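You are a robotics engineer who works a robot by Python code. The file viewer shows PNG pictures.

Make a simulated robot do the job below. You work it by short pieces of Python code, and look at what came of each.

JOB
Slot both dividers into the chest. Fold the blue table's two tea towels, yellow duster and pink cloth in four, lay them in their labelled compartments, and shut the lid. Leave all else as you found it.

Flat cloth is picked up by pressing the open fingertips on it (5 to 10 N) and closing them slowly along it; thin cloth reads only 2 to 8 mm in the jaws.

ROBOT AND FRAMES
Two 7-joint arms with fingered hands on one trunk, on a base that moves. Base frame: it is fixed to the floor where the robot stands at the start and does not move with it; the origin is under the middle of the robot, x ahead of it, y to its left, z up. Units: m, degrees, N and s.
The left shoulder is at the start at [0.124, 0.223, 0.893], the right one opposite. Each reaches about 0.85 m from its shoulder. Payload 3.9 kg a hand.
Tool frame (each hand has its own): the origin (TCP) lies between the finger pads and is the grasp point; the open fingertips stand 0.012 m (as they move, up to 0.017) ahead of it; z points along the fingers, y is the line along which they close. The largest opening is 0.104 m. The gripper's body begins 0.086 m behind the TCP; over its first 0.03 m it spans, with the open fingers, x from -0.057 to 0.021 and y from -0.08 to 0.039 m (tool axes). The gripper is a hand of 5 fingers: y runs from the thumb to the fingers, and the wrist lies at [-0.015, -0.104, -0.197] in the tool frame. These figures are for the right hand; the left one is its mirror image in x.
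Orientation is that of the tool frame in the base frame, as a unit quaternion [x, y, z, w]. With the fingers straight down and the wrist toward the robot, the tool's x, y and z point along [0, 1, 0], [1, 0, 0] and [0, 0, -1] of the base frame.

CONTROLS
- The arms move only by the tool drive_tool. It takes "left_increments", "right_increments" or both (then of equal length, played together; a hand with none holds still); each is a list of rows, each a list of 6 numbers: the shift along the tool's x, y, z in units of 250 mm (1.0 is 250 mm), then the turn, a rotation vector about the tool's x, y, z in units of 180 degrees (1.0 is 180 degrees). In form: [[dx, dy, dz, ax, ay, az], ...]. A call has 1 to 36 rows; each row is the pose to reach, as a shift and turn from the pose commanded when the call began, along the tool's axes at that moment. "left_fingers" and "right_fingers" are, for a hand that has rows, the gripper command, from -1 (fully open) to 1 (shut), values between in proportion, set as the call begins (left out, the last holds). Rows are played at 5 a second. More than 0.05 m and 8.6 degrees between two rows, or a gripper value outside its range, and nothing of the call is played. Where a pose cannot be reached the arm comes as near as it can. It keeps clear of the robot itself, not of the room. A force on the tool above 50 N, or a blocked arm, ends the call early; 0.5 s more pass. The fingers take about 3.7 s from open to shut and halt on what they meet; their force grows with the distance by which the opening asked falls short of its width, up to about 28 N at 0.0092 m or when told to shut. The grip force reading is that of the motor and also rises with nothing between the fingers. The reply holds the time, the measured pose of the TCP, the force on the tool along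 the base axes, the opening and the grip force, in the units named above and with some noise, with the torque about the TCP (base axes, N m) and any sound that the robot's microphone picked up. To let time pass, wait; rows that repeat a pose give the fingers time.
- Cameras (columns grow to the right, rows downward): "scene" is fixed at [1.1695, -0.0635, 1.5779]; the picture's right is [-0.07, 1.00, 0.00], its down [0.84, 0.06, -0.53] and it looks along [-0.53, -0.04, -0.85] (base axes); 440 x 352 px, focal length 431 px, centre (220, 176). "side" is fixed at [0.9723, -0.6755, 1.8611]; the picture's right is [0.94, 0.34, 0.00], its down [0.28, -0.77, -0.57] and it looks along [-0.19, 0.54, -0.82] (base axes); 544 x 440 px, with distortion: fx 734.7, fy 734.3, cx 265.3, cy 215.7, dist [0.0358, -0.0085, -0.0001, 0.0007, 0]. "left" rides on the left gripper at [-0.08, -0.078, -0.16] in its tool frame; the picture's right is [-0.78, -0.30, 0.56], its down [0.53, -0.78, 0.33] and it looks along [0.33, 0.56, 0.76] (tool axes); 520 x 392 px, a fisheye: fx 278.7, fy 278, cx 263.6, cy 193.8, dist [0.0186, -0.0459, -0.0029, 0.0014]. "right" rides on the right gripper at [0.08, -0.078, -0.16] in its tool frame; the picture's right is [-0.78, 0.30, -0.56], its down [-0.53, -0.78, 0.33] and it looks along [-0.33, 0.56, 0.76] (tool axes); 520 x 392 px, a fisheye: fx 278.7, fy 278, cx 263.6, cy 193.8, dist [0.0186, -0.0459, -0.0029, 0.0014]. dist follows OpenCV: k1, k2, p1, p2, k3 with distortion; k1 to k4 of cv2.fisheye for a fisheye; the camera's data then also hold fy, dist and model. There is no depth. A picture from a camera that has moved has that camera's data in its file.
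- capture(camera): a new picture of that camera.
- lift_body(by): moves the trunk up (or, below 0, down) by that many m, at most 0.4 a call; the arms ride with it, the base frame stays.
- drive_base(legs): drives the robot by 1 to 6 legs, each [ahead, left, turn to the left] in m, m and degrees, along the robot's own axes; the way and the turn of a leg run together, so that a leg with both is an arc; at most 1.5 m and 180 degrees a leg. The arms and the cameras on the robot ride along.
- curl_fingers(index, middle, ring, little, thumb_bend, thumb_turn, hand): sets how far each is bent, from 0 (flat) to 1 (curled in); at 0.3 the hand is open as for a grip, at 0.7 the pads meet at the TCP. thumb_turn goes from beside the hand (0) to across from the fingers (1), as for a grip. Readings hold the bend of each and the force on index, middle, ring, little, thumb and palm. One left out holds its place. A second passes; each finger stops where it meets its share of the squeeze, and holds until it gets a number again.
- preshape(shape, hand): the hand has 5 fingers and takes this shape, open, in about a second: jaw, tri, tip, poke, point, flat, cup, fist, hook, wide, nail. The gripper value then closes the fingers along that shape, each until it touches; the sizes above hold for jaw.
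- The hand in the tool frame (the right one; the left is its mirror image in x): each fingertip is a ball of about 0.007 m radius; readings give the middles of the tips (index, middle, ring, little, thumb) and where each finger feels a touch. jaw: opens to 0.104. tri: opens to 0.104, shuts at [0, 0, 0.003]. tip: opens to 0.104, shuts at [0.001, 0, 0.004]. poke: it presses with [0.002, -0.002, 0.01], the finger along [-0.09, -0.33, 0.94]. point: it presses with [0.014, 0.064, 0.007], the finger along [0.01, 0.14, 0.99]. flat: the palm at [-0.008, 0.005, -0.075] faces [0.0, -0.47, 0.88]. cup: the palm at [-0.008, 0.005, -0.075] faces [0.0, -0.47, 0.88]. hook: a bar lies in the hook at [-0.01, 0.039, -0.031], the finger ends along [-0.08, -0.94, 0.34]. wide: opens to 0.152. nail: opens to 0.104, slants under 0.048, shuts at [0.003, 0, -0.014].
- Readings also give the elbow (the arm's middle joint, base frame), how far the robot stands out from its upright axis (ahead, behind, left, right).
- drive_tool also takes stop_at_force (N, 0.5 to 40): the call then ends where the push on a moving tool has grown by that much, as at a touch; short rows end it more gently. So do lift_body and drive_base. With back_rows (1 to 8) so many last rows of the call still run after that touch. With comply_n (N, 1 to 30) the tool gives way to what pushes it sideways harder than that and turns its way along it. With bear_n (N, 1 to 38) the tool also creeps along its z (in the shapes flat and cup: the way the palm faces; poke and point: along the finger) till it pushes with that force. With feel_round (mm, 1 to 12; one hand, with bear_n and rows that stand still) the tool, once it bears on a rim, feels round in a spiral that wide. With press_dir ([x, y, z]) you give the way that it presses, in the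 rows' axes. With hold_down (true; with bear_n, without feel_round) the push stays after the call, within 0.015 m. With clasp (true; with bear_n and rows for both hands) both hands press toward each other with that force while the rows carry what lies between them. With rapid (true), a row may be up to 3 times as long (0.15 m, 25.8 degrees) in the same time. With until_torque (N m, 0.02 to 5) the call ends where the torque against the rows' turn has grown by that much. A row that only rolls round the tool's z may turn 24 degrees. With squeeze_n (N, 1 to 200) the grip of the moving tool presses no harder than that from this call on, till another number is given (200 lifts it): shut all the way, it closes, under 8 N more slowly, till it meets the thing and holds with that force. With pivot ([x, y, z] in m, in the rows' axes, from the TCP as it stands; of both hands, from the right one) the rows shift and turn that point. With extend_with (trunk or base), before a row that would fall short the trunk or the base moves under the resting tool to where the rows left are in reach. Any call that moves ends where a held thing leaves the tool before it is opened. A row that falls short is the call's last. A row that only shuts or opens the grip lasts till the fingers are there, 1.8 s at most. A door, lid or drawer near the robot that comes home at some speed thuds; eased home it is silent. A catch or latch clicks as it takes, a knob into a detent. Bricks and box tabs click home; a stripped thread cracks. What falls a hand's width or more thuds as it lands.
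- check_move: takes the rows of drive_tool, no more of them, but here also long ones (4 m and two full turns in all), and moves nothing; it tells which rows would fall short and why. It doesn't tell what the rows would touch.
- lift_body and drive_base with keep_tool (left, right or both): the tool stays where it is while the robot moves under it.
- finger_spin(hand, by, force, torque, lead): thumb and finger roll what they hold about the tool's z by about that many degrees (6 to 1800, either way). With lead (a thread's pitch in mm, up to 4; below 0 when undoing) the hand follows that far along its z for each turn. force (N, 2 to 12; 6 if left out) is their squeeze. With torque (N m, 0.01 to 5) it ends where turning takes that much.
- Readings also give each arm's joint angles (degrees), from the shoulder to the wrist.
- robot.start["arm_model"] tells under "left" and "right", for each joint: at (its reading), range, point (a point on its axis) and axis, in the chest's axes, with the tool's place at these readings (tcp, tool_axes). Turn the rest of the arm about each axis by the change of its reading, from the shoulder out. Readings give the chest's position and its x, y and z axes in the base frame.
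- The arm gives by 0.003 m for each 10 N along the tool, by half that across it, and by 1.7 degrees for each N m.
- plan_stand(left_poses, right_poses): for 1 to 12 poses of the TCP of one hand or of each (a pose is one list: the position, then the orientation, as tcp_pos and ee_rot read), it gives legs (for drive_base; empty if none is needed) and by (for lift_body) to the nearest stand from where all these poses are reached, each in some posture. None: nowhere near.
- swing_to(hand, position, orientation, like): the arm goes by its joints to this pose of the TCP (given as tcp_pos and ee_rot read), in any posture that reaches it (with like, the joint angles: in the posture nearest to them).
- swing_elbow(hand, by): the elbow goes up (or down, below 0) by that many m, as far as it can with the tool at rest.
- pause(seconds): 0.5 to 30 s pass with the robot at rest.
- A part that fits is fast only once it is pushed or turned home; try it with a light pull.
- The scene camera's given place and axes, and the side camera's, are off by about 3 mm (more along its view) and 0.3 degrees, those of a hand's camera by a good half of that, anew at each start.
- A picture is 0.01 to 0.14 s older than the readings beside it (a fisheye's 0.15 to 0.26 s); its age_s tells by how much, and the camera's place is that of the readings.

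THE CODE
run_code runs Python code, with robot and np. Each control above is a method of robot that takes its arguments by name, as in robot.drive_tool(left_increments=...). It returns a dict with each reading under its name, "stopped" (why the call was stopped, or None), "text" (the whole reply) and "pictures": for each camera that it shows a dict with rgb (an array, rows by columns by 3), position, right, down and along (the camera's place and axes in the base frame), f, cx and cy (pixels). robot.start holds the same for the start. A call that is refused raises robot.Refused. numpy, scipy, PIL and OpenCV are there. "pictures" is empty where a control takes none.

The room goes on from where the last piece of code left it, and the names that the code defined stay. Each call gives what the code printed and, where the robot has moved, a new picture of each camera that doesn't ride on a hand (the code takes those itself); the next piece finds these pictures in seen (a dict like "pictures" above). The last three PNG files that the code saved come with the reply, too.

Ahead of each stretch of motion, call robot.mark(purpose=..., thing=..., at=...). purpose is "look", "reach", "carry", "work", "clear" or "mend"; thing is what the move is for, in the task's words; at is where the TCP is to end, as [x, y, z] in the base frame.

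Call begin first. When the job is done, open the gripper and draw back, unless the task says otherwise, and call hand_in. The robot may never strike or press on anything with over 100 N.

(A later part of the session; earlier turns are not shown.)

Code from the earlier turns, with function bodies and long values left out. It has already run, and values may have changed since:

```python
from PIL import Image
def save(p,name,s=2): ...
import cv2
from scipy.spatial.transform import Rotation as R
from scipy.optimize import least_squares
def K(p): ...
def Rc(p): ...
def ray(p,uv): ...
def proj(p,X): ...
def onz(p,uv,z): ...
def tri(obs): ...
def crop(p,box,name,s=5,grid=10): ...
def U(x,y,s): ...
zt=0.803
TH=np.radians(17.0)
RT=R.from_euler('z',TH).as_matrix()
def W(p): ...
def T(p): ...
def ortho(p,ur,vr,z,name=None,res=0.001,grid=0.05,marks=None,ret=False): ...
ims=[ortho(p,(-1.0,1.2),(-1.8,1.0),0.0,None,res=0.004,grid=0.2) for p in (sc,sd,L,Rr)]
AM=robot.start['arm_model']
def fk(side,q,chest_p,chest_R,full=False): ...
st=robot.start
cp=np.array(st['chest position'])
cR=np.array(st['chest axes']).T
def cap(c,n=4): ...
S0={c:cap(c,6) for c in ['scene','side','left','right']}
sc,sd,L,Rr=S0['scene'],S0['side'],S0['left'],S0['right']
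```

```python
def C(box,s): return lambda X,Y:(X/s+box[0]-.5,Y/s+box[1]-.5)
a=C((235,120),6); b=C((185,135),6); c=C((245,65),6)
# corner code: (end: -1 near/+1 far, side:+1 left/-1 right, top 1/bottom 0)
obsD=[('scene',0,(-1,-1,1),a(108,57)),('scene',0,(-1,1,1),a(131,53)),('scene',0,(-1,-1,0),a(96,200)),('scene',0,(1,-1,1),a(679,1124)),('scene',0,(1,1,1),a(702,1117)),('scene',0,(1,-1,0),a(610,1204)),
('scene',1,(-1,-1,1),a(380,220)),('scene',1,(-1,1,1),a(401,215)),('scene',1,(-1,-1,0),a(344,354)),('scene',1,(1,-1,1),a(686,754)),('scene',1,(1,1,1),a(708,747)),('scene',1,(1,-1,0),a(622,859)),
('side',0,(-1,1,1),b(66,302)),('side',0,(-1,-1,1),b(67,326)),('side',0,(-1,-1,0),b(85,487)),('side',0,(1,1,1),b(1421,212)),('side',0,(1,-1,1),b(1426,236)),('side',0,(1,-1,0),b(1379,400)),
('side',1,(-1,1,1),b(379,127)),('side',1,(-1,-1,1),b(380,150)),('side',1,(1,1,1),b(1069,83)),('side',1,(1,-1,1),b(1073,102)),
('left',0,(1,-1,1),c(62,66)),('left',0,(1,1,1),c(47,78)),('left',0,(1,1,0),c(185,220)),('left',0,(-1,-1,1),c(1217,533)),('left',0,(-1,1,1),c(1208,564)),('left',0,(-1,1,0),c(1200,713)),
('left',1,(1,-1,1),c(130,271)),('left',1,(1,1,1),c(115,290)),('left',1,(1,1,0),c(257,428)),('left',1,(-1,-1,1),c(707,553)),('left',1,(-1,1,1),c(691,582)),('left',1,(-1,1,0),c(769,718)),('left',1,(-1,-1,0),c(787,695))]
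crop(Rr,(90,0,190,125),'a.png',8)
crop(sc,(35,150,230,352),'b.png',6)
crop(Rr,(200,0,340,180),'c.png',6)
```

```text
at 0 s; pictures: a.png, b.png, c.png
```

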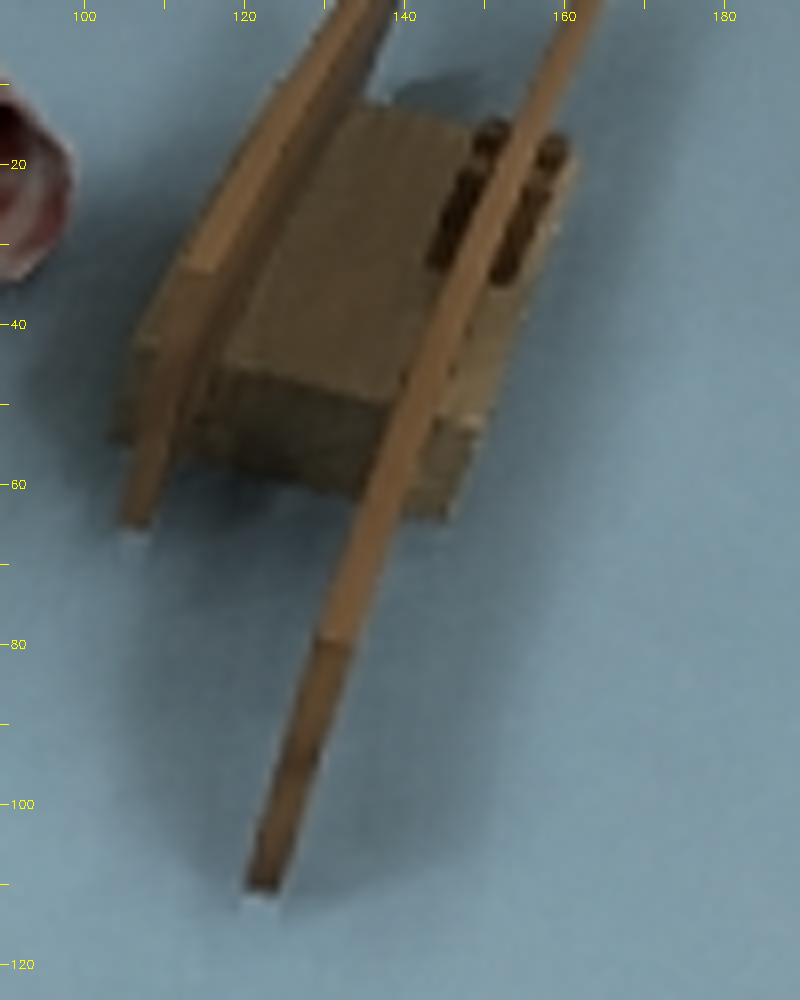

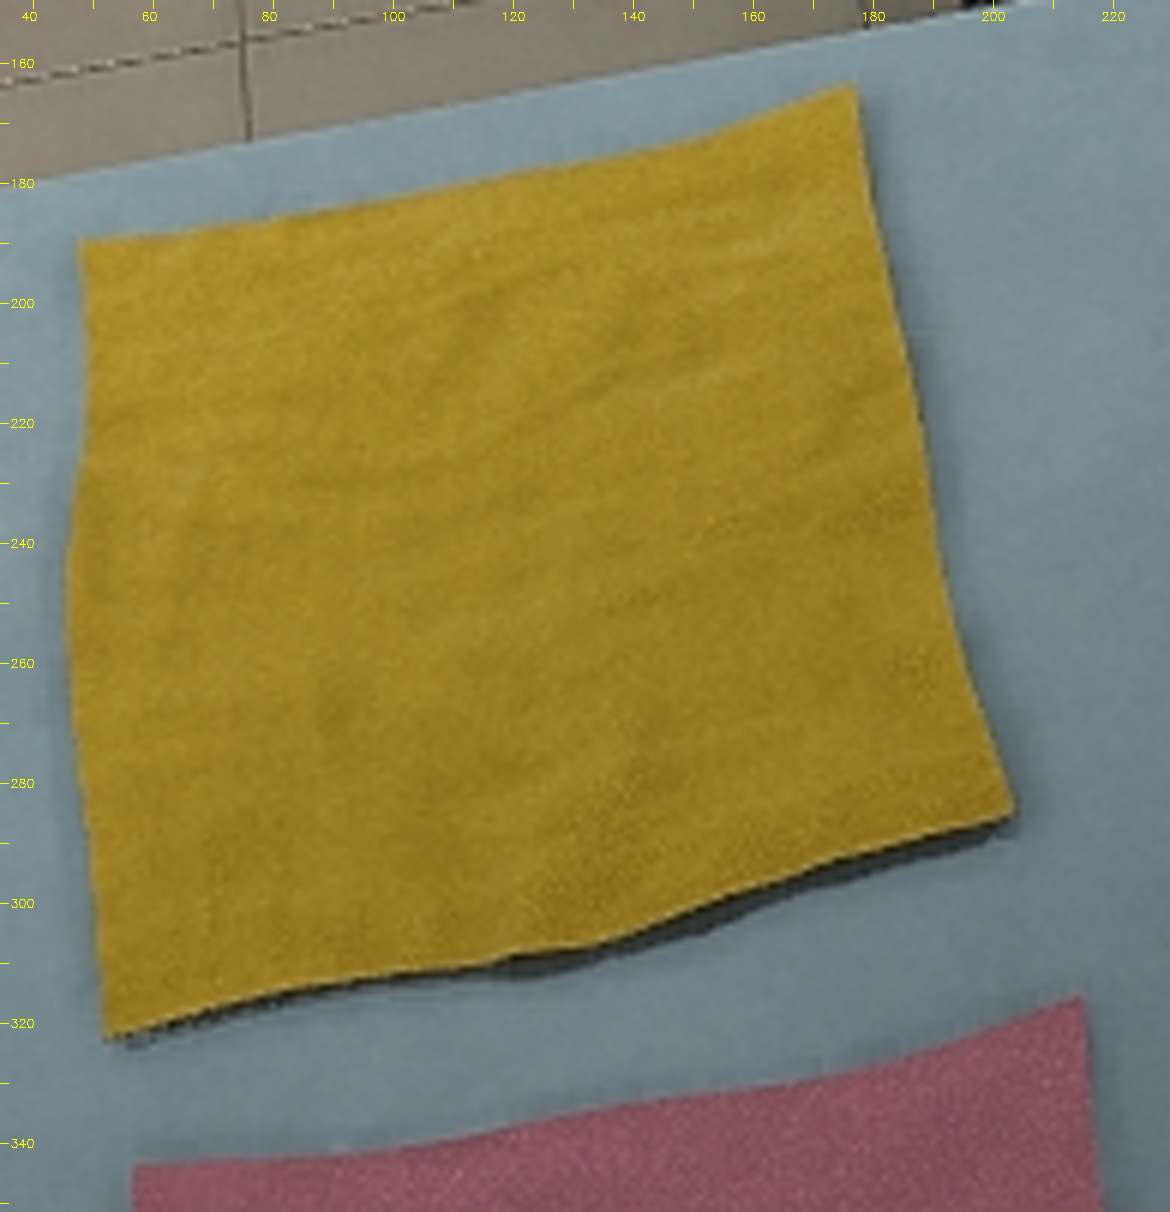

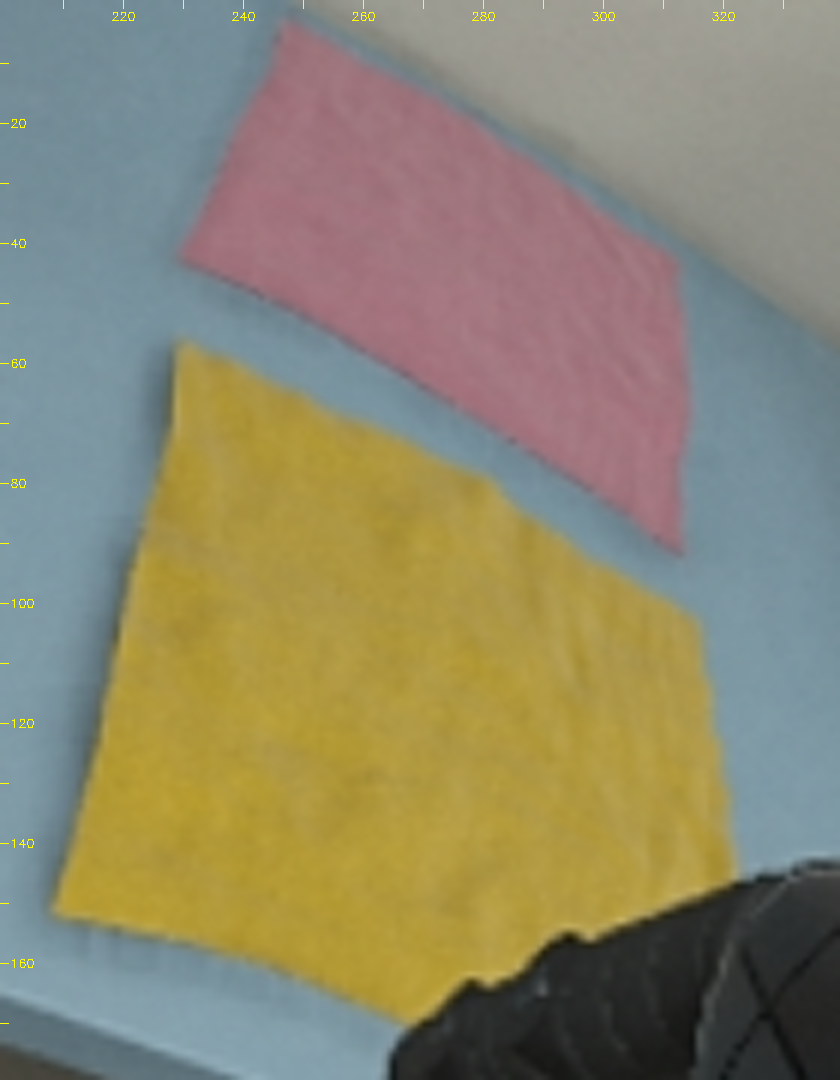

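```python
d=C((90,0),8)
obsD+=[('right',0,(-1,1,1),d(315,634)),('right',0,(-1,-1,1),d(354,642)),('right',0,(-1,1,0),d(244,890)),('right',0,(-1,-1,0),d(277,897)),
('right',1,(-1,1,1),d(181,266)),('right',1,(-1,-1,1),d(215,272)),('right',1,(-1,1,0),d(118,527)),('right',1,(-1,-1,0),d(148,532))]
e=C((35,150),6); f=C((200,0),6)
ptsO=[[('scene',e(858,82)),('side',U(366,598,2)),('right',f(50,916)),('left',U(1002,223,2))],
[('scene',e(1017,812)),('side',U(704,613,2)),('right',f(178,337)),('left',U(758,97,2))],
[('scene',e(1085,993)),('side',U(775,609,2)),('right',f(178,261)),('left',U(710,88,2))],
[('scene',e(103,1041)),('right',f(700,620))],[('scene',e(131,1166)),('right',f(683,558))]]
def adj(p,x):
    q=dict(p); M=Rc(p)
    q['position']=np.array(p['position'])+x[:3]@M
    M2=R.from_rotvec(x[3:]).as_matrix()@M
    q['right'],q['down'],q['along']=M2
    return q
cams=['scene','side','left','right']
def dcorner(D,code):
    u,v,yaw,Ln,th,z0,z1,roll=D
    a=np.array([np.cos(yaw),np.sin(yaw),0]); n=np.array([-np.sin(yaw),np.cos(yaw),0])
    z=z1 if code[2] else z0
    return W(np.array([u,v,z])+a*Ln/2*code[0]+n*(th/2*code[1]+roll*(z-z1)))
def res(x):
    cs={c:adj(S0[c],x[6*i:6*i+6]) for i,c in enumerate(cams)}
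    D=x[24:40].reshape(2,8); P=x[40:].reshape(-1,3); r=[]
    for c,i,code,uv in obsD: r+=list((proj(cs[c],dcorner(D[i],code))-uv)/0.4)
    for j,o in enumerate(ptsO):
        for c,uv in o: r+=list((proj(cs[c],P[j])-uv)/0.6)
    for i,c in enumerate(cams):
        k=1 if i<2 else 0.55
        r+=list(x[6*i:6*i+3]/(np.array([.002,.002,.004])*k))+list(x[6*i+3:6*i+6]/np.radians(.25*k))
    r+=[D[0,7]/0.02,D[1,7]/0.02]
    return np.array(r)
x0=np.r_[np.zeros(24),[.77,-.18,.12,.376,.008,.812,.894,0],[.765,-.13,.12,.196,.008,.812,.894,0],np.array([tri([(S0[c],uv) for c,uv in o])[0] for o in ptsO]).ravel()]
s=least_squares(res,x0,x_scale=0.01); x=s.x
print(np.sqrt(np.mean(s.fun**2)))
CAL={c:x[6*i:6*i+6] for i,c in enumerate(cams)}
for c in cams: print(c,CAL[c][:3],np.degrees(CAL[c][3:]))
DV=x[24:40].reshape(2,8); print(DV, np.degrees(DV[:,2])); print(T(x[40:].reshape(-1,3)))
```

```text
0.705588937175489
scene [-0.0005  0.0018  0.0059] [-0.0185 -0.0899 -0.1487]
side [-0.      0.0004  0.0012] [ 0.2306 -0.1429  0.0635]
left [-0.0007 -0.0009  0.0006] [0.0414 0.0365 0.1758]
right [-0.0003  0.0008 -0.0035] [ 0.042   0.0224 -0.0006]
[[ 0.7743 -0.1872  0.131   0.3772  0.0071  0.8124  0.8918  0.0023]
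 [ 0.7675 -0.133   0.1308  0.1962  0.0073  0.8129  0.8915  0.0001]] [7.5084 7.4937]
[[ 0.5755 -0.3741  0.8055]
 [ 0.8481 -0.3749  0.8067]
 [ 0.9054 -0.3668  0.8043]
 [ 0.8536 -0.6443  0.8052]
 [ 0.8903 -0.6374  0.805 ]]
at 0 s; pictures: none, as the robot has not moved
```

```python
ST=dict(robot.start)
def upd(r):
    for k,v in r.items():
        if k!='pictures': ST[k]=v
    return r
D0=np.array([[0,1,0],[1,0,0],[0,0,-1.]]).T
def ori(yaw=0,pitch=0,roll=0):
    # table-frame orientation: yaw about vertical, then pitch about tool x, roll about tool y
    return R.from_euler('z',yaw,degrees=True).as_matrix()@D0@R.from_euler('x',pitch,degrees=True).as_matrix()@R.from_euler('y',roll,degrees=True).as_matrix()
def pose(h): return T(ST[h+'_tcp_pos']), RT.T@R.from_quat(ST[h+'_ee_rot']).as_matrix()
def ypr(Rm):
    e=R.from_matrix(Rm@D0.T).as_euler('ZYX',degrees=True); return np.array([e[0],e[1],-e[2]*-1])
def base():
    b=ST['robot x, y, heading']; t=T([b[0],b[1],0]); return np.array([t[0],t[1],b[2]-17.0])
def show(hs=('left','right')):
    print('t',ST['clock'],'stopped:',ST['stopped'],'| base',base(),'chest',T(ST['chest position']),ST['trunk travel left (down, up)'])
    for h in hs:
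        p,Rm=pose(h)
        print(' ',h,p,'ypr',np.round(ypr(Rm),1),'F',np.round(T(ST[h+'_contact_force']),1),'M',np.round(T(ST[h+'_moment']),2),'open',ST[h+'_opening'],'ff',ST[h+'_finger forces'],'\n     q',ST[h+'_joint angles'],'elb',T(ST[h+'_elbow']))
    for l in ST['text'].split('\n'):
        if any(w in l.lower() for w in ['sound','short','click','thud','heard','note']): print('  !',l)
def goto_base(u,v,hd=0,**kw):
    b=base(); a=np.radians(b[2]); d=np.array([u-b[0],v-b[1]])
    leg=[float(d@[np.cos(a),np.sin(a)]),float(d@[-np.sin(a),np.cos(a)]),float(hd-b[2])]
    return upd(robot.drive_base(legs=[leg],**kw))
robot.mark(purpose='reach',thing='long divider',at=W([.7743,-.1872,.881]).tolist())
r=upd(robot.lift_body(by=0.28,keep_tool='both')); print(r['text']); show()
```

```text
clock: 4.8
left_tcp_pos: [0.5806, 0.1425, 1.03]
left_ee_rot: [0.708, 0.706, -0.002, -0.002]
left_contact_force: [0.1, 0.1, 0.5]
left_moment: [-0.01, 0.05, -0.01]
left_opening: 0.1038
left_finger_force: 0.0
left_shape: jaw
left_bend: [0.3, 0.3, 0.3, 0.3, 0.3, 0.97]
left_finger forces: [0.1, 0.0, 0.0, 0.1, 0.1, 0.0]
left_fingertips: [[-0.0067, 0.0585, 0.0031], [0.0109, 0.0589, 0.0038], [0.028, 0.0593, 0.0006], [0.0428, 0.0565, -0.0193], [0.0005, -0.0589, 0.0021]]
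left_joint angles: [103.7, 34.7, -105.7, 92.4, 66.6, -62.7, 66.1]
left_elbow: [0.289, 0.394, 1.271]
right_tcp_pos: [0.4499, -0.2276, 1.0302]
right_ee_rot: [0.707, 0.707, -0.001, -0.002]
right_contact_force: [-0.1, 0.1, 0.0]
right_moment: [-0.01, -0.01, -0.01]
right_opening: 0.1038
right_finger_force: 0.1
right_shape: jaw
right_bend: [0.3, 0.3, 0.3, 0.3, 0.3, 0.97]
right_finger forces: [0.0, 0.0, 0.0, 0.1, 0.1, 0.0]
right_fingertips: [[0.0055, 0.0577, 0.0034], [-0.0114, 0.0588, 0.0041], [-0.0274, 0.0589, -0.0001], [-0.0426, 0.0568, -0.0186], [-0.0002, -0.0588, 0.0017]]
right_joint angles: [109.3, 60.3, -108.5, 124.3, -118.9, 67.8, -108.8]
right_elbow: [0.186, -0.498, 1.264]
trunk travel left (down, up): [-0.328, 0.064]
robot x, y, heading: [-0.0023, 0.0012, 0.0]
stands out: [0.66, 0.35, 0.47, 0.57]
chest position: [-0.0235, -0.0007, 1.2139]
chest axes: [[0.9998, 0.0001, -0.0174], [-0.0001, 1.0, 0.0006], [0.0174, -0.0006, 0.9998]]
t 4.8 stopped: None | base [ -0.0018   0.0018 -17.    ] chest [-0.0227  0.0062  1.2139] [-0.328, 0.064]
  left [ 0.5969 -0.0335  1.03  ] ypr [-17.2   0.3  -0. ] F [0.1 0.1 0.5] M [ 0.01  0.05 -0.01] open 0.1038 ff [0.1, 0.0, 0.0, 0.1, 0.1, 0.0] 
     q [103.7, 34.7, -105.7, 92.4, 66.6, -62.7, 66.1] elb [0.3916 0.2923 1.271 ]
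  right [ 0.3637 -0.3492  1.0302] ypr [-17.    0.2   0.1] F [-0.1  0.1  0. ] M [-0.01 -0.01 -0.01] open 0.1038 ff [0.0, 0.0, 0.0, 0.1, 0.1, 0.0] 
     q [109.3, 60.3, -108.5, 124.3, -118.9, 67.8, -108.8] elb [ 0.0323 -0.5306  1.264 ]
at 5 s; pictures: scene, side
```

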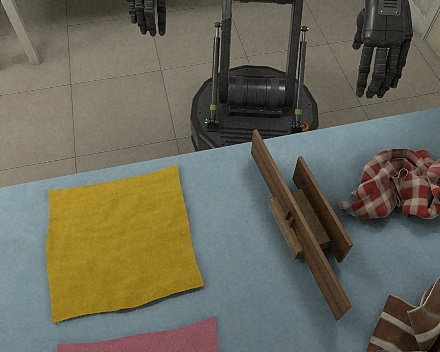

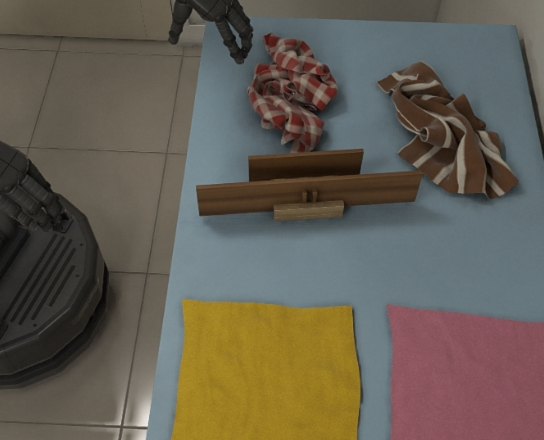

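```python
def goto_base(u,v,hd=0,**kw):
    b=base(); a=np.radians(b[2]); d=np.array([u-b[0],v-b[1]])
    d=np.array([d@[np.cos(a),np.sin(a)],d@[-np.sin(a),np.cos(a)]]); th=np.radians(hd-b[2])
    if abs(th)>1e-4:
        V=np.array([[np.sin(th),-(1-np.cos(th))],[1-np.cos(th),np.sin(th)]])/th; d=np.linalg.solve(V,d)
    return upd(robot.drive_base(legs=[[float(d[0]),float(d[1]),float(hd-b[2])]],**kw))
r=goto_base(0.28,-0.2); show()
P1={c:cap(c,3) for c in ['left','right']}
save(P1['left'],'a.png'); save(P1['right'],'b.png')
```

```text
t 7.8 stopped: None | base [ 0.2801 -0.202   0.    ] chest [ 0.2571 -0.2015  1.214 ] [-0.328, 0.063]
  left [ 0.8613 -0.0598  1.0308] ypr [-0.3  0.2  0. ] F [-0.8  0.2  0.6] M [-0.02 -0.07  0.  ] open 0.1038 ff [0.1, 0.0, 0.0, 0.1, 0.1, 0.0] 
     q [103.8, 34.8, -105.7, 92.5, 66.7, -62.8, 66.1] elb [0.5703 0.1927 1.271 ]
  right [ 0.7299 -0.4295  1.031 ] ypr [-0.2  0.2  0.1] F [-0.3 -0.   0.2] M [ 0.   -0.03 -0.01] open 0.1038 ff [0.0, 0.0, 0.0, 0.1, 0.0, 0.1] 
     q [109.4, 60.3, -108.5, 124.3, -118.7, 67.9, -108.8] elb [ 0.4658 -0.6998  1.264 ]
at 8 s; pictures: scene, side, a.png, b.png
```

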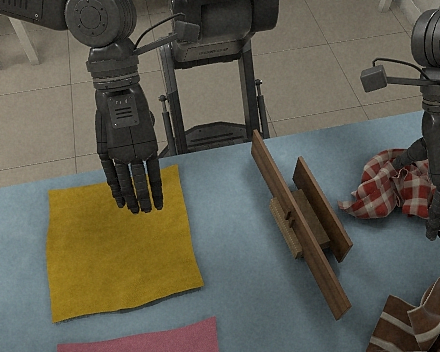

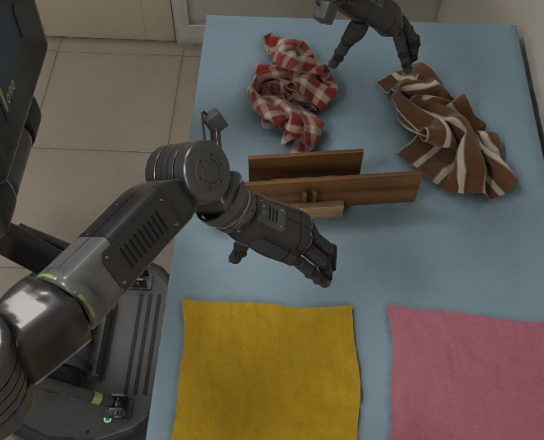

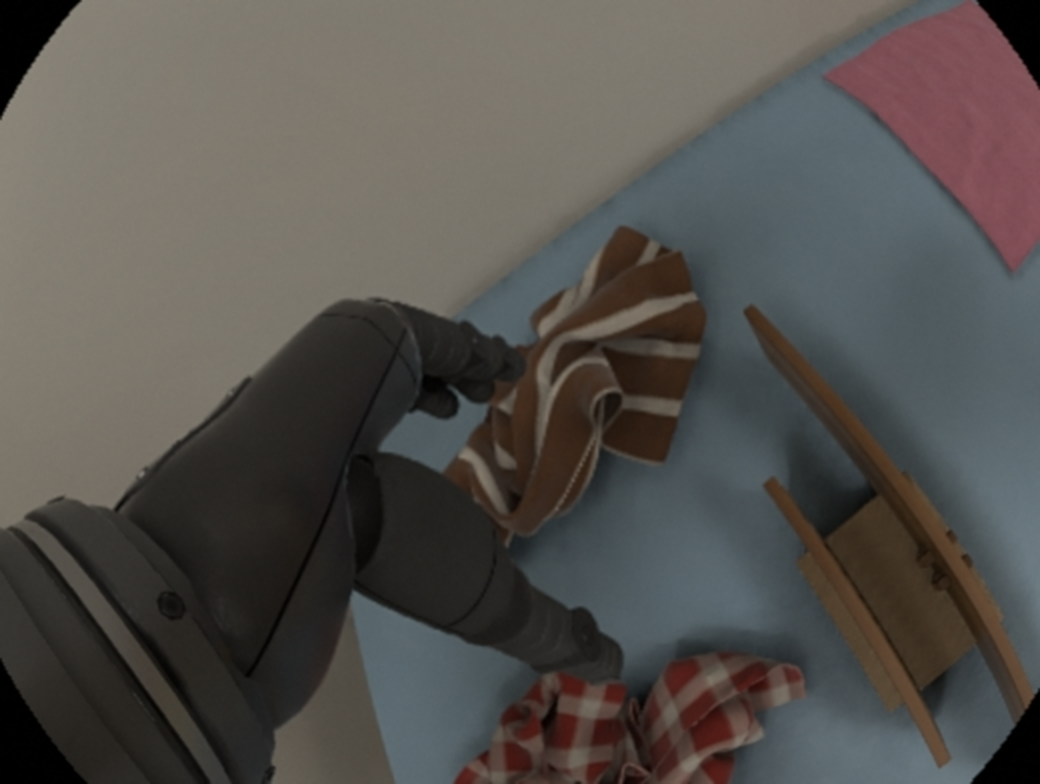

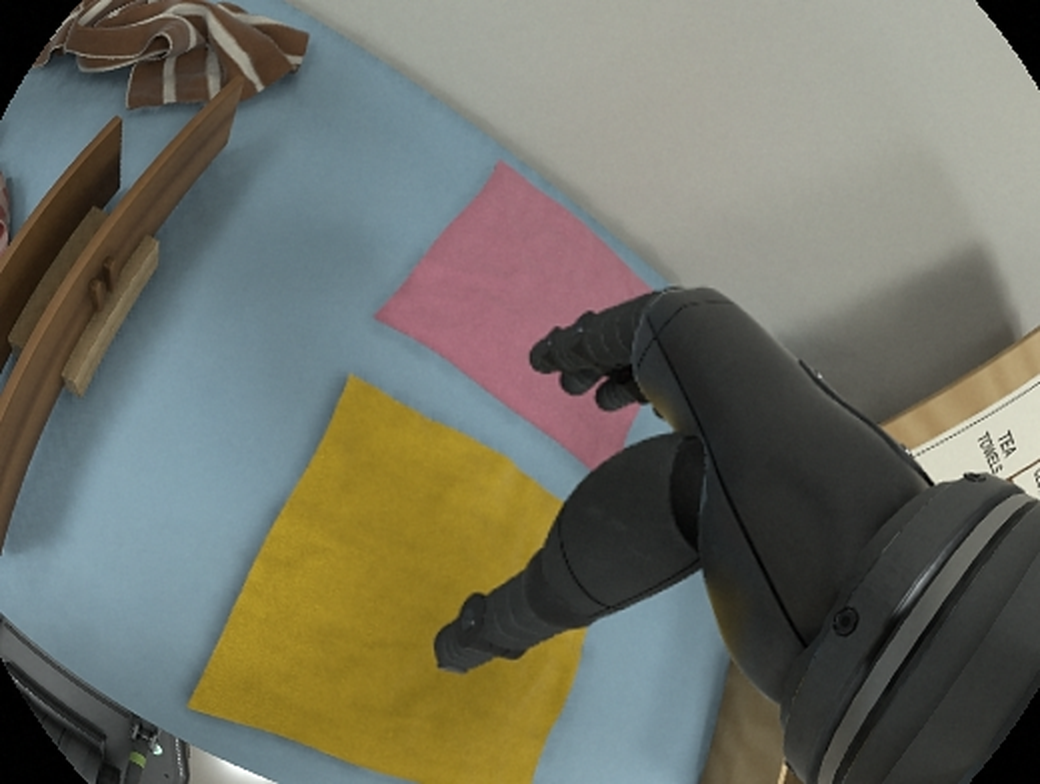

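```python
from scipy.spatial.transform import Slerp
from scipy.interpolate import PchipInterpolator
def G(o): return float(np.clip(1-2*o/0.104,-1,1))
def _curve(p0,R0,wps,w_m):
    P=[np.array(p0)]; Q=[R0]
    for w in wps:
        if isinstance(w,tuple): p,q=w
        else: p,q=w,None
        P.append(P[-1] if p is None else np.array(p,float)); Q.append(Q[-1] if q is None else q)
    P=np.array(P); Qr=R.from_matrix(np.array(Q))
    seg=np.array([max(np.linalg.norm(P[i+1]-P[i]),np.degrees((Qr[i].inv()*Qr[i+1]).magnitude())*w_m,1e-5) for i in range(len(P)-1)])
    return P,Qr,seg
def plan(paths,v=0.18,w=36,n=None,sync=False,ease=True,starts=None):
    cs={h:_curve(*(starts[h] if starts else pose(h)),wp,v/w) for h,wp in paths.items()}
    if sync:
        seg=np.max([c[2] for c in cs.values()],0); cs={h:(c[0],c[1],seg) for h,c in cs.items()}
    Ltot=max(c[2].sum() for c in cs.values())
    if n is None: n=max(1,int(np.ceil(Ltot/v*5+(2 if ease and Ltot>0.01 else 0))))
    k=np.arange(1,n+1)
    if ease and n>=4:
        vel=np.minimum(1,np.minimum(k,n+1-k)/3.0); s=np.cumsum(vel)/vel.sum()
    else: s=k/n
    out={}
    for h,(P,Qr,seg) in cs.items():
        t=np.r_[0,np.cumsum(seg)]/seg.sum(); t[-1]=1.0; s=np.clip(s,0,1)
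        pp=PchipInterpolator(t,P)(s) if len(P)>2 else P[0]+np.outer(s,P[1]-P[0])
        out[h]=list(zip(pp,Slerp(t,Qr)(s).as_matrix()))
    return out
def rows_of(h,traj,ref=None):
    p0,R0=ref or pose(h)
    return [np.r_[R0.T@(p-p0)/0.25,R.from_matrix(R0.T@q).as_rotvec()/np.pi].tolist() for p,q in traj]
def run(tr,lf=None,rf=None,hold=0,**kw):
    n=len(next(iter(tr.values()))); i=0
    tr={h:t+[t[-1]]*hold for h,t in tr.items()}; n+=hold
    chunks=int(np.ceil(n/36)); m=int(np.ceil(n/chunks))
    for i in range(0,n,m):
        a={h+'_increments':rows_of(h,t[i:i+m]) for h,t in tr.items()}
        if i==0:
            if lf is not None: a['left_fingers']=lf
            if rf is not None: a['right_fingers']=rf
        r=upd(robot.drive_tool(**a,**kw))
        if r['stopped']: break
    return r
def move(left=None,right=None,lf=None,rf=None,v=0.18,w=36,n=None,sync=False,hold=0,ease=True,**kw):
    paths={h:p for h,p in (('left',left),('right',right)) if p is not None}
    return run(plan(paths,v,w,n,sync,ease),lf,rf,hold,**kw)
def check(left=None,right=None):
    a={}
    for h,wps in (('left',left),('right',right)):
        if wps is None: continue
        P,Q,_=_curve(*pose(h),wps,1)
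        a[h+'_increments']=rows_of(h,list(zip(P[1:],Q.as_matrix()[1:])))
    r=robot.check_move(**a); print(r['text']); return r
def mark(purpose,thing,at): robot.mark(purpose=purpose,thing=thing,at=[float(x) for x in W(at)])
def capc(c,n=3): return adj(cap(c,n),CAL[c])
oL=ori(-90+7.5); oR=ori(90+7.5)
check(left=[([.7743,-.1872,.93],oL),([.7743,-.1872,.88],oL),([.7743,-.10,1.05],oL)],right=[([.77,-.3,1.0],oR),([.7675,-.133,.88],oR),([.7675,-.3,1.05],ori(0))]);
```

```text
right hand would fall short: row 1, 2, 3 (row 1: joint 7 at its end (1 is at the shoulder); short by 0.07 m and 50.0 degrees; another posture of the arm reaches the last pose; with extend_with the robot looks for a place from which the rows are in reach)
left fingertips at the last pose, as now bent (base frame): [[0.787, 0.076, 1.048], [0.803, 0.082, 1.047], [0.819, 0.088, 1.051], [0.832, 0.097, 1.07], [0.744, 0.185, 1.049]]
right fingertips at the last pose, as now bent (base frame): [[0.874, -0.039, 1.048], [0.88, -0.055, 1.047], [0.885, -0.072, 1.051], [0.888, -0.087, 1.07], [0.764, -0.079, 1.049]]
at 8 s; pictures: scene, side
```

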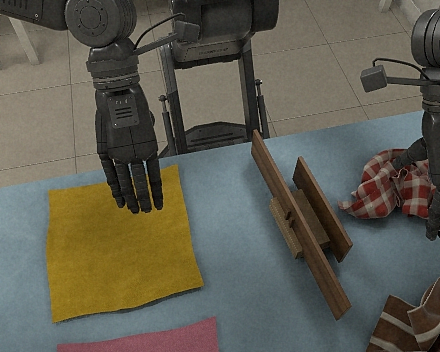

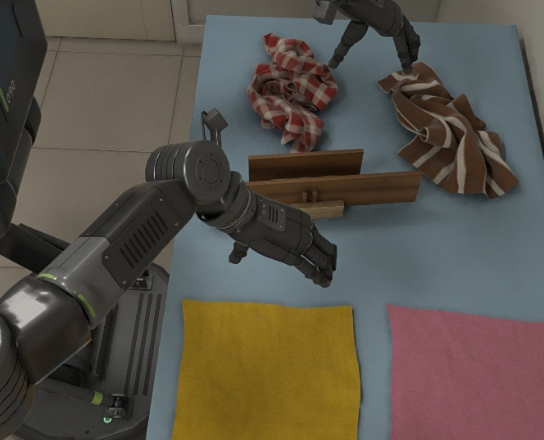

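```python
mark('reach','long divider',[.7743,-.1872,.881])
move(left=[([.785,-.172,.975],ori(-75)),([.7743,-.1872,.918],oL)],lf=G(0.034)); show(['left'])
pl=capc('left'); save(pl,'a.png')
def overlay(p,pts,name,box=None,s=2,lines=None):
    x0,y0,x1,y1=box or (0,0,p['rgb'].shape[1],p['rgb'].shape[0])
    crop(p,(x0,y0,x1,y1),name,s,grid=10 if s>2 else 20); im=np.array(Image.open(name))
    f=lambda X:((np.atleast_2d(proj(p,W(X)))-[x0,y0]+.5)*s)
    for q in (f(np.array(pts)) if len(pts) else []):
        if abs(q).max()<5000: cv2.circle(im,(int(round(q[0])),int(round(q[1]))),3,(0,255,0),1)
    for a,b in (lines or []):
        q=f(np.linspace(a,b,20))
        if abs(q).max()<5000: cv2.polylines(im,[np.round(q*16).astype(np.int32)],False,(0,255,255),1,cv2.LINE_AA,4)
    Image.fromarray(im).save(name)
def tips(h):
    p,Rm=pose(h); return np.array(ST[h+'_fingertips'])@Rm.T+p
def dlines(D):
    c=lambda *k:T(dcorner(D,k))
    return [(c(-1,s,z),c(1,s,z)) for s in (-1,1) for z in (0,1)]+[(c(e,s,0),c(e,s,1)) for e in (-1,1) for s in (-1,1)]
overlay(pl,tips('left'),'a.png',lines=dlines(DV[0])+dlines(DV[1])); print(ST['left_fingertips'])
```

```text
t 11.7 stopped: None | base [ 0.28  -0.202  0.   ] chest [ 0.2571 -0.2019  1.2141] [-0.328, 0.063]
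  left [ 0.7739 -0.187   0.9191] ypr [-82.4  -0.1   0.1] F [-0.4  0.2  0.4] M [-0.   -0.04  0.02] open 0.0342 ff [0.1, 0.1, 0.0, 0.0, 0.0, 0.0] 
     q [83.2, 27.9, -95.7, 83.4, 104.9, -47.6, -35.5] elb [0.5917 0.1569 1.172 ]
[[-0.0057, 0.024, 0.0038], [0.0112, 0.0242, 0.0035], [0.0265, 0.0243, 0.0001], [0.0437, 0.027, -0.0113], [-0.0003, -0.0251, 0.0027]]
at 12 s; pictures: scene, side, a.png
```

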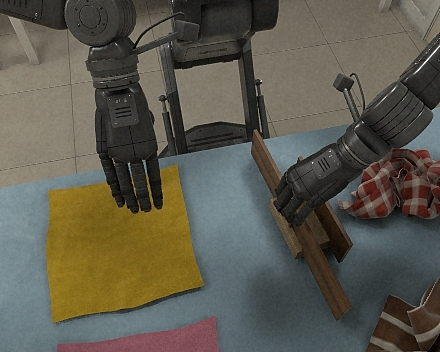

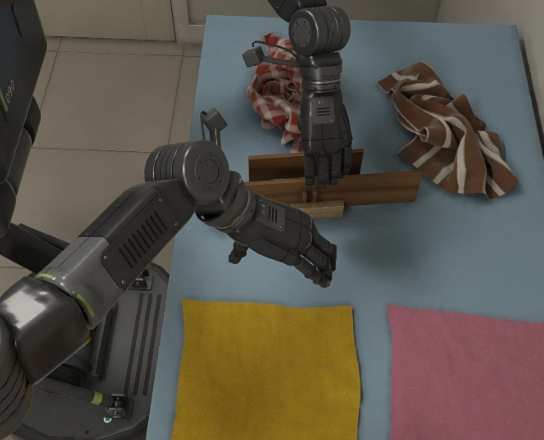

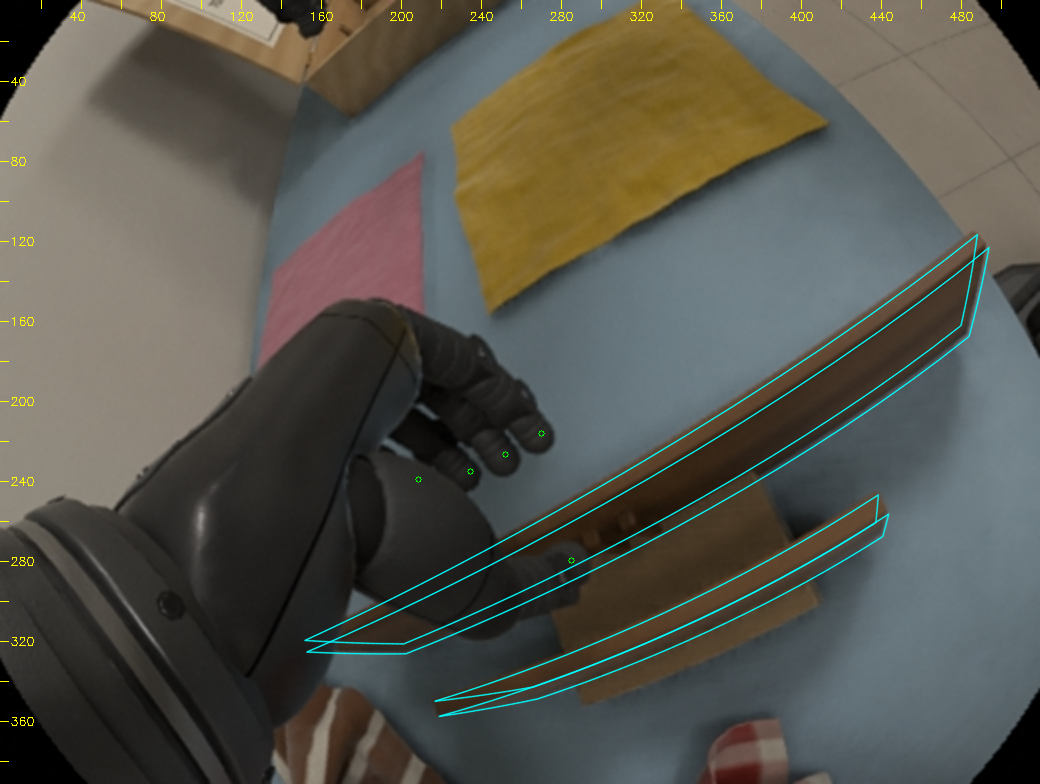

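```python
overlay(pl,[],'a.png',box=(400,100,520,280),s=6)
overlay(pl,tips('left'),'b.png',box=(200,190,350,320),s=7)
for uv in [U(591,536,2),U(627,519,2)]:
    print(T(tri([(pl,uv),(adj(L,CAL['left']),C((245,65),6)(483,283) if uv[0]<300 else C((245,65),6)(535,312))])[0]))
```

```text
[ 0.7814 -0.1786  0.8728]
[ 0.7652 -0.1806  0.8694]
at 12 s; pictures: a.png, b.png
```

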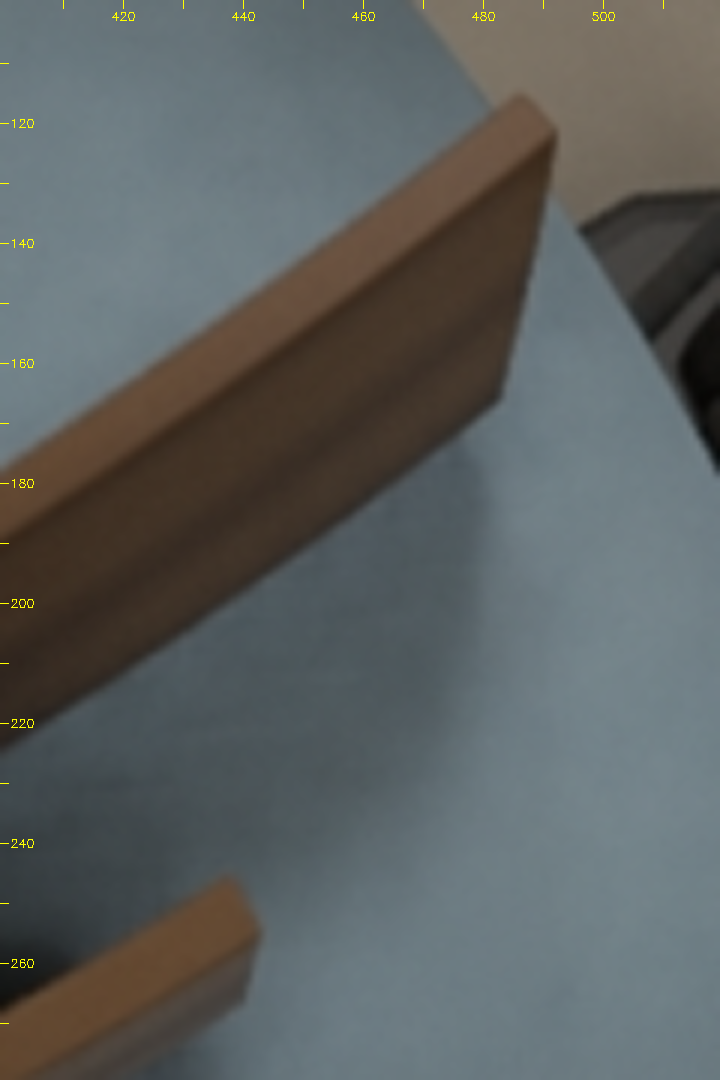

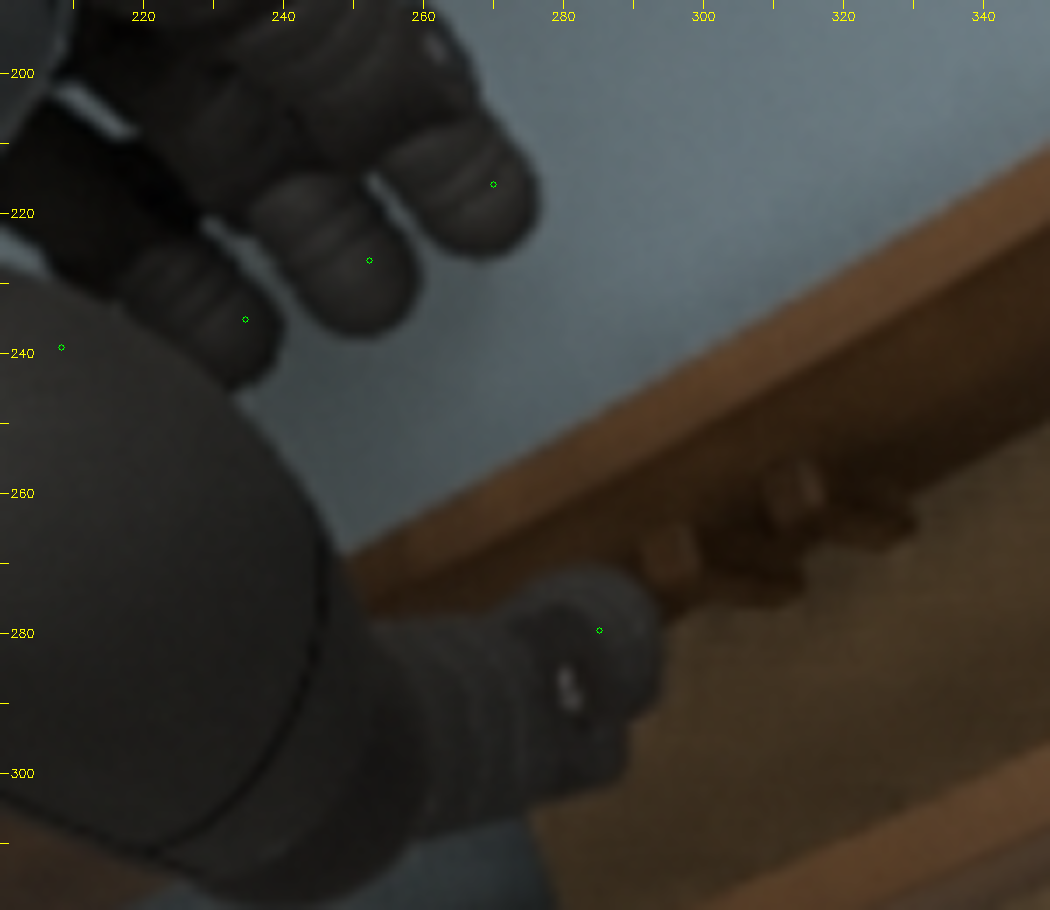

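```python
def unadj(p,x):
    q=dict(p); M2=Rc(p); M=R.from_rotvec(x[3:]).as_matrix().T@M2
    q['position']=np.array(p['position'])-x[:3]@M; q['right'],q['down'],q['along']=M; return q
plraw=unadj(pl,CAL['left'])
g=C((400,100),6); hh=C((200,190),7)
extra=[('left',plraw,0,(-1,-1,1),g(521,91)),('left',plraw,0,(-1,1,1),g(559,131)),('left',plraw,0,(-1,1,0),g(501,400)),('left',plraw,1,(-1,-1,1),g(232,872)),('left',plraw,1,(-1,1,1),g(263,930)),('left',plraw,1,(-1,1,0),g(243,1001)),
('left',P1['left'],0,(1,-1,1),U(753,304,2)),('left',P1['left'],0,(1,1,1),U(743,311,2)),('left',P1['left'],1,(1,-1,1),U(774,477,2)),('left',P1['left'],1,(1,1,1),U(762,485,2)),('left',P1['left'],1,(-1,-1,1),U(950,758,2)),('left',P1['left'],1,(-1,1,1),U(938,767,2)),
('right',P1['right'],0,(1,-1,1),U(244,79,2)),('right',P1['right'],1,(1,-1,1),U(122,118,2))]
tp=W(tips('left'))
fixed=[('left',plraw,tp[0],hh(479,192)),('left',plraw,tp[1],hh(358,273)),('left',plraw,tp[4],hh(590,637))]
def res2(x):
    r=list(res(x)); D=x[24:40].reshape(2,8); ix={c:x[6*i:6*i+6] for i,c in enumerate(cams)}
    for c,p,i,code,uv in extra: r+=list((proj(adj(p,ix[c]),dcorner(D[i],code))-uv)/0.5)
    for c,p,X,uv in fixed: r+=list((proj(adj(p,ix[c]),X)-uv)/0.7)
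    return np.array(r)
s=least_squares(res2,x,x_scale=0.01); x=s.x
print(np.sqrt(np.mean(s.fun**2)), s.fun[-34:])
CAL={c:x[6*i:6*i+6] for i,c in enumerate(cams)}
for c in cams: print(c,CAL[c][:3],np.degrees(CAL[c][3:]))
DV=x[24:40].reshape(2,8); print(DV, np.degrees(DV[:,2])); print(T(x[40:].reshape(-1,3)))
```

```text
0.7173281158358478 [ 0.8823  0.2618  0.0171  0.0885  0.0472  0.0959 -0.63   -0.069  -0.4287 -0.0052  0.361  -0.4383 -1.3323  0.3235 -0.0169  0.8286 -1.0247 -1.0615  0.2643
 -0.5772 -0.0016  0.5307  0.3246  0.2616  0.3757 -0.1353  0.015   1.8277  0.738   0.1838  0.1387 -0.8935 -0.2417  0.4034]
scene [-0.0012  0.0012  0.0092] [-0.0879 -0.0545 -0.2413]
side [-0.0002  0.0004  0.004 ] [ 0.2493 -0.081  -0.0133]
left [-0.     -0.0015  0.0006] [-0.0348 -0.0913  0.1076]
right [ 0.      0.0011 -0.0028] [ 0.0409 -0.0479  0.0079]
[[ 0.7726 -0.189   0.1291  0.3755  0.0072  0.8137  0.8927  0.0015]
 [ 0.7658 -0.1347  0.129   0.1952  0.0074  0.8141  0.8924  0.0018]] [7.3976 7.3908]
[[ 0.5743 -0.3747  0.8069]
 [ 0.8458 -0.3758  0.808 ]
 [ 0.9029 -0.3679  0.8057]
 [ 0.8511 -0.6438  0.8072]
 [ 0.8877 -0.637   0.807 ]]
at 12 s; pictures: none, as the robot has not moved
```

```python
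oL=ori(-90+7.4); oR=ori(90+7.4)
move(left=[([.7726,-.1892,.8855],oL)],v=0.08); show(['left'])
r=move(left=[(None,None)],lf=1,n=1,hold=2); show(['left']); print(ST['left_fingertips'],ST['left_finger_force']); 
pl=capc('left'); overlay(pl,tips('left'),'a.png',lines=dlines(DV[0])+dlines(DV[1]))
print(r['text'][:900])
```

```text
t 13.1 stopped: None | base [ 0.28  -0.202  0.   ] chest [ 0.2571 -0.2019  1.2141] [-0.328, 0.063]
  left [ 0.7723 -0.1894  0.8855] ypr [-82.6   0.   -0.1] F [-0.3 -0.   0.4] M [ 0.03 -0.04  0.02] open 0.0342 ff [0.0, 0.0, 0.1, 0.1, 0.0, 0.1] 
     q [79.4, 26.6, -95.9, 81.1, 103.5, -45.8, -37.6] elb [0.5919 0.1505 1.1519]
t 15.3 stopped: None | base [ 0.28  -0.202  0.   ] chest [ 0.2572 -0.2019  1.2141] [-0.328, 0.063]
  left [ 0.7723 -0.1894  0.8854] ypr [-82.8   0.   -0.1] F [-0.2  0.1  0.3] M [-0.04 -0.02 -0.01] open 0.0021 ff [14.9, 7.0, 2.5, 0.0, 24.4, 0.0] 
     q [79.4, 26.6, -95.9, 81.0, 103.6, -45.8, -37.8] elb [0.5919 0.1505 1.1519]
[[-0.0035, 0.0078, 0.0043], [0.0107, 0.0057, 0.0041], [0.0279, 0.0047, 0.0001], [0.0433, 0.0038, -0.0121], [-0.0017, -0.0101, 0.0018]] 27.5
clock: 15.3
left_tcp_pos: [0.7939, 0.0447, 0.8854]
left_ee_rot: [0.978, 0.21, -0.001, 0.0]
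left_contact_force: [-0.2, 0.0, 0.3]
left_mean force: [-0.16, -0.1, 0.5]
left_moment: [-0.03, -0.03, -0.01]
left_opening: 0.0021
left_finger_force: 27.5
left_shape: jaw
left_bend: [0.69, 0.7, 0.71, 0.71, 0.67, 1.0]
left_finger forces: [14.9, 7.0, 2.5, 0.0, 24.4, 0.0]
left_fingertips: [[-0.0035, 0.0078, 0.0043], [0.0107, 0.0057, 0.0041], [0.0279, 0.0047, 0.0001], [0.0433, 0.0038, -0.0121], [-0.0017, -0.0101, 0.0018]]
left_touch: [[-0.005, 0.0045, 0.0042], [0.0089, 0.0017, 0.0037], [0.0265, -0.0008, 0.0005], -, [-0.0002, -0.0047, 0.0023]]
left_joint angles: [79.4, 26.6, -95.9, 81.0, 103.6, -45.8, -37.8]
left_elbow: [0.522, 0.317, 1.1519]
right_tcp_pos: [0.8238, -0.1976, 1.031]
right_ee_rot: [0.596, 0.803, -0.001, -0.002]
right_contact_force: [0.0, 0.0, 0.2]
right_mean force: [-0.05, 0.01, -0.05]
righ
at 15 s; pictures: scene, side, a.png
```

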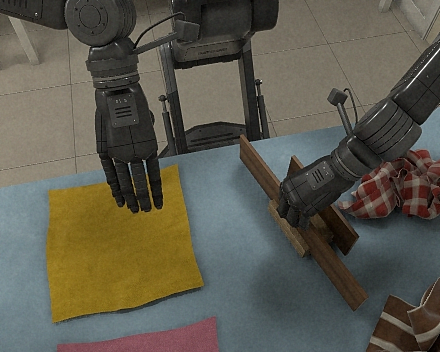

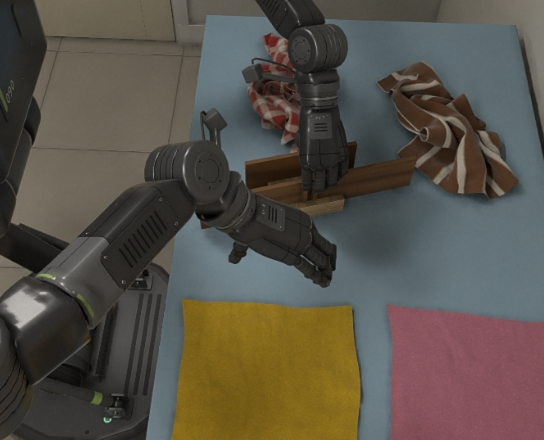

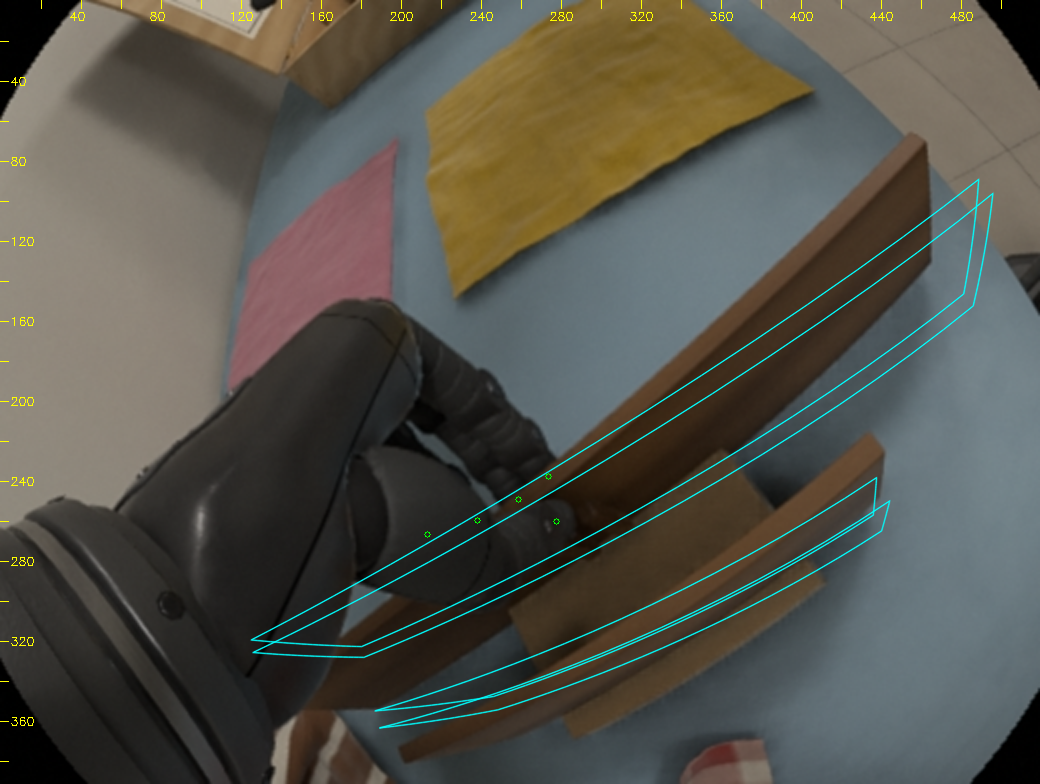

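```python
mark('carry','long divider',[.76,-.06,1.06])
p,q=pose('left')
move(left=[(p+[0,0,.05],None)],v=0.06); show(['left'])
pl=capc('left'); save(pl,'a.png'); print(ST['left_fingertips'])
```

```text
t 17.1 stopped: None | base [ 0.28  -0.202  0.   ] chest [ 0.2572 -0.2019  1.2142] [-0.328, 0.063]
  left [ 0.7718 -0.1893  0.9355] ypr [-82.8   0.    0. ] F [ 0.1 -0.1 -1.2] M [0.03 0.01 0.  ] open 0.0018 ff [15.4, 6.8, 2.7, 0.0, 24.7, 0.1] 
     q [84.6, 28.0, -94.9, 84.4, 105.2, -49.2, -34.3] elb [0.593  0.1575 1.18  ]
[[-0.0049, 0.008, 0.0044], [0.0107, 0.0057, 0.0041], [0.0281, 0.0034, 0.0004], [0.0433, 0.0038, -0.0121], [-0.0017, -0.0101, 0.0018]]
at 17 s; pictures: scene, side, a.png
```

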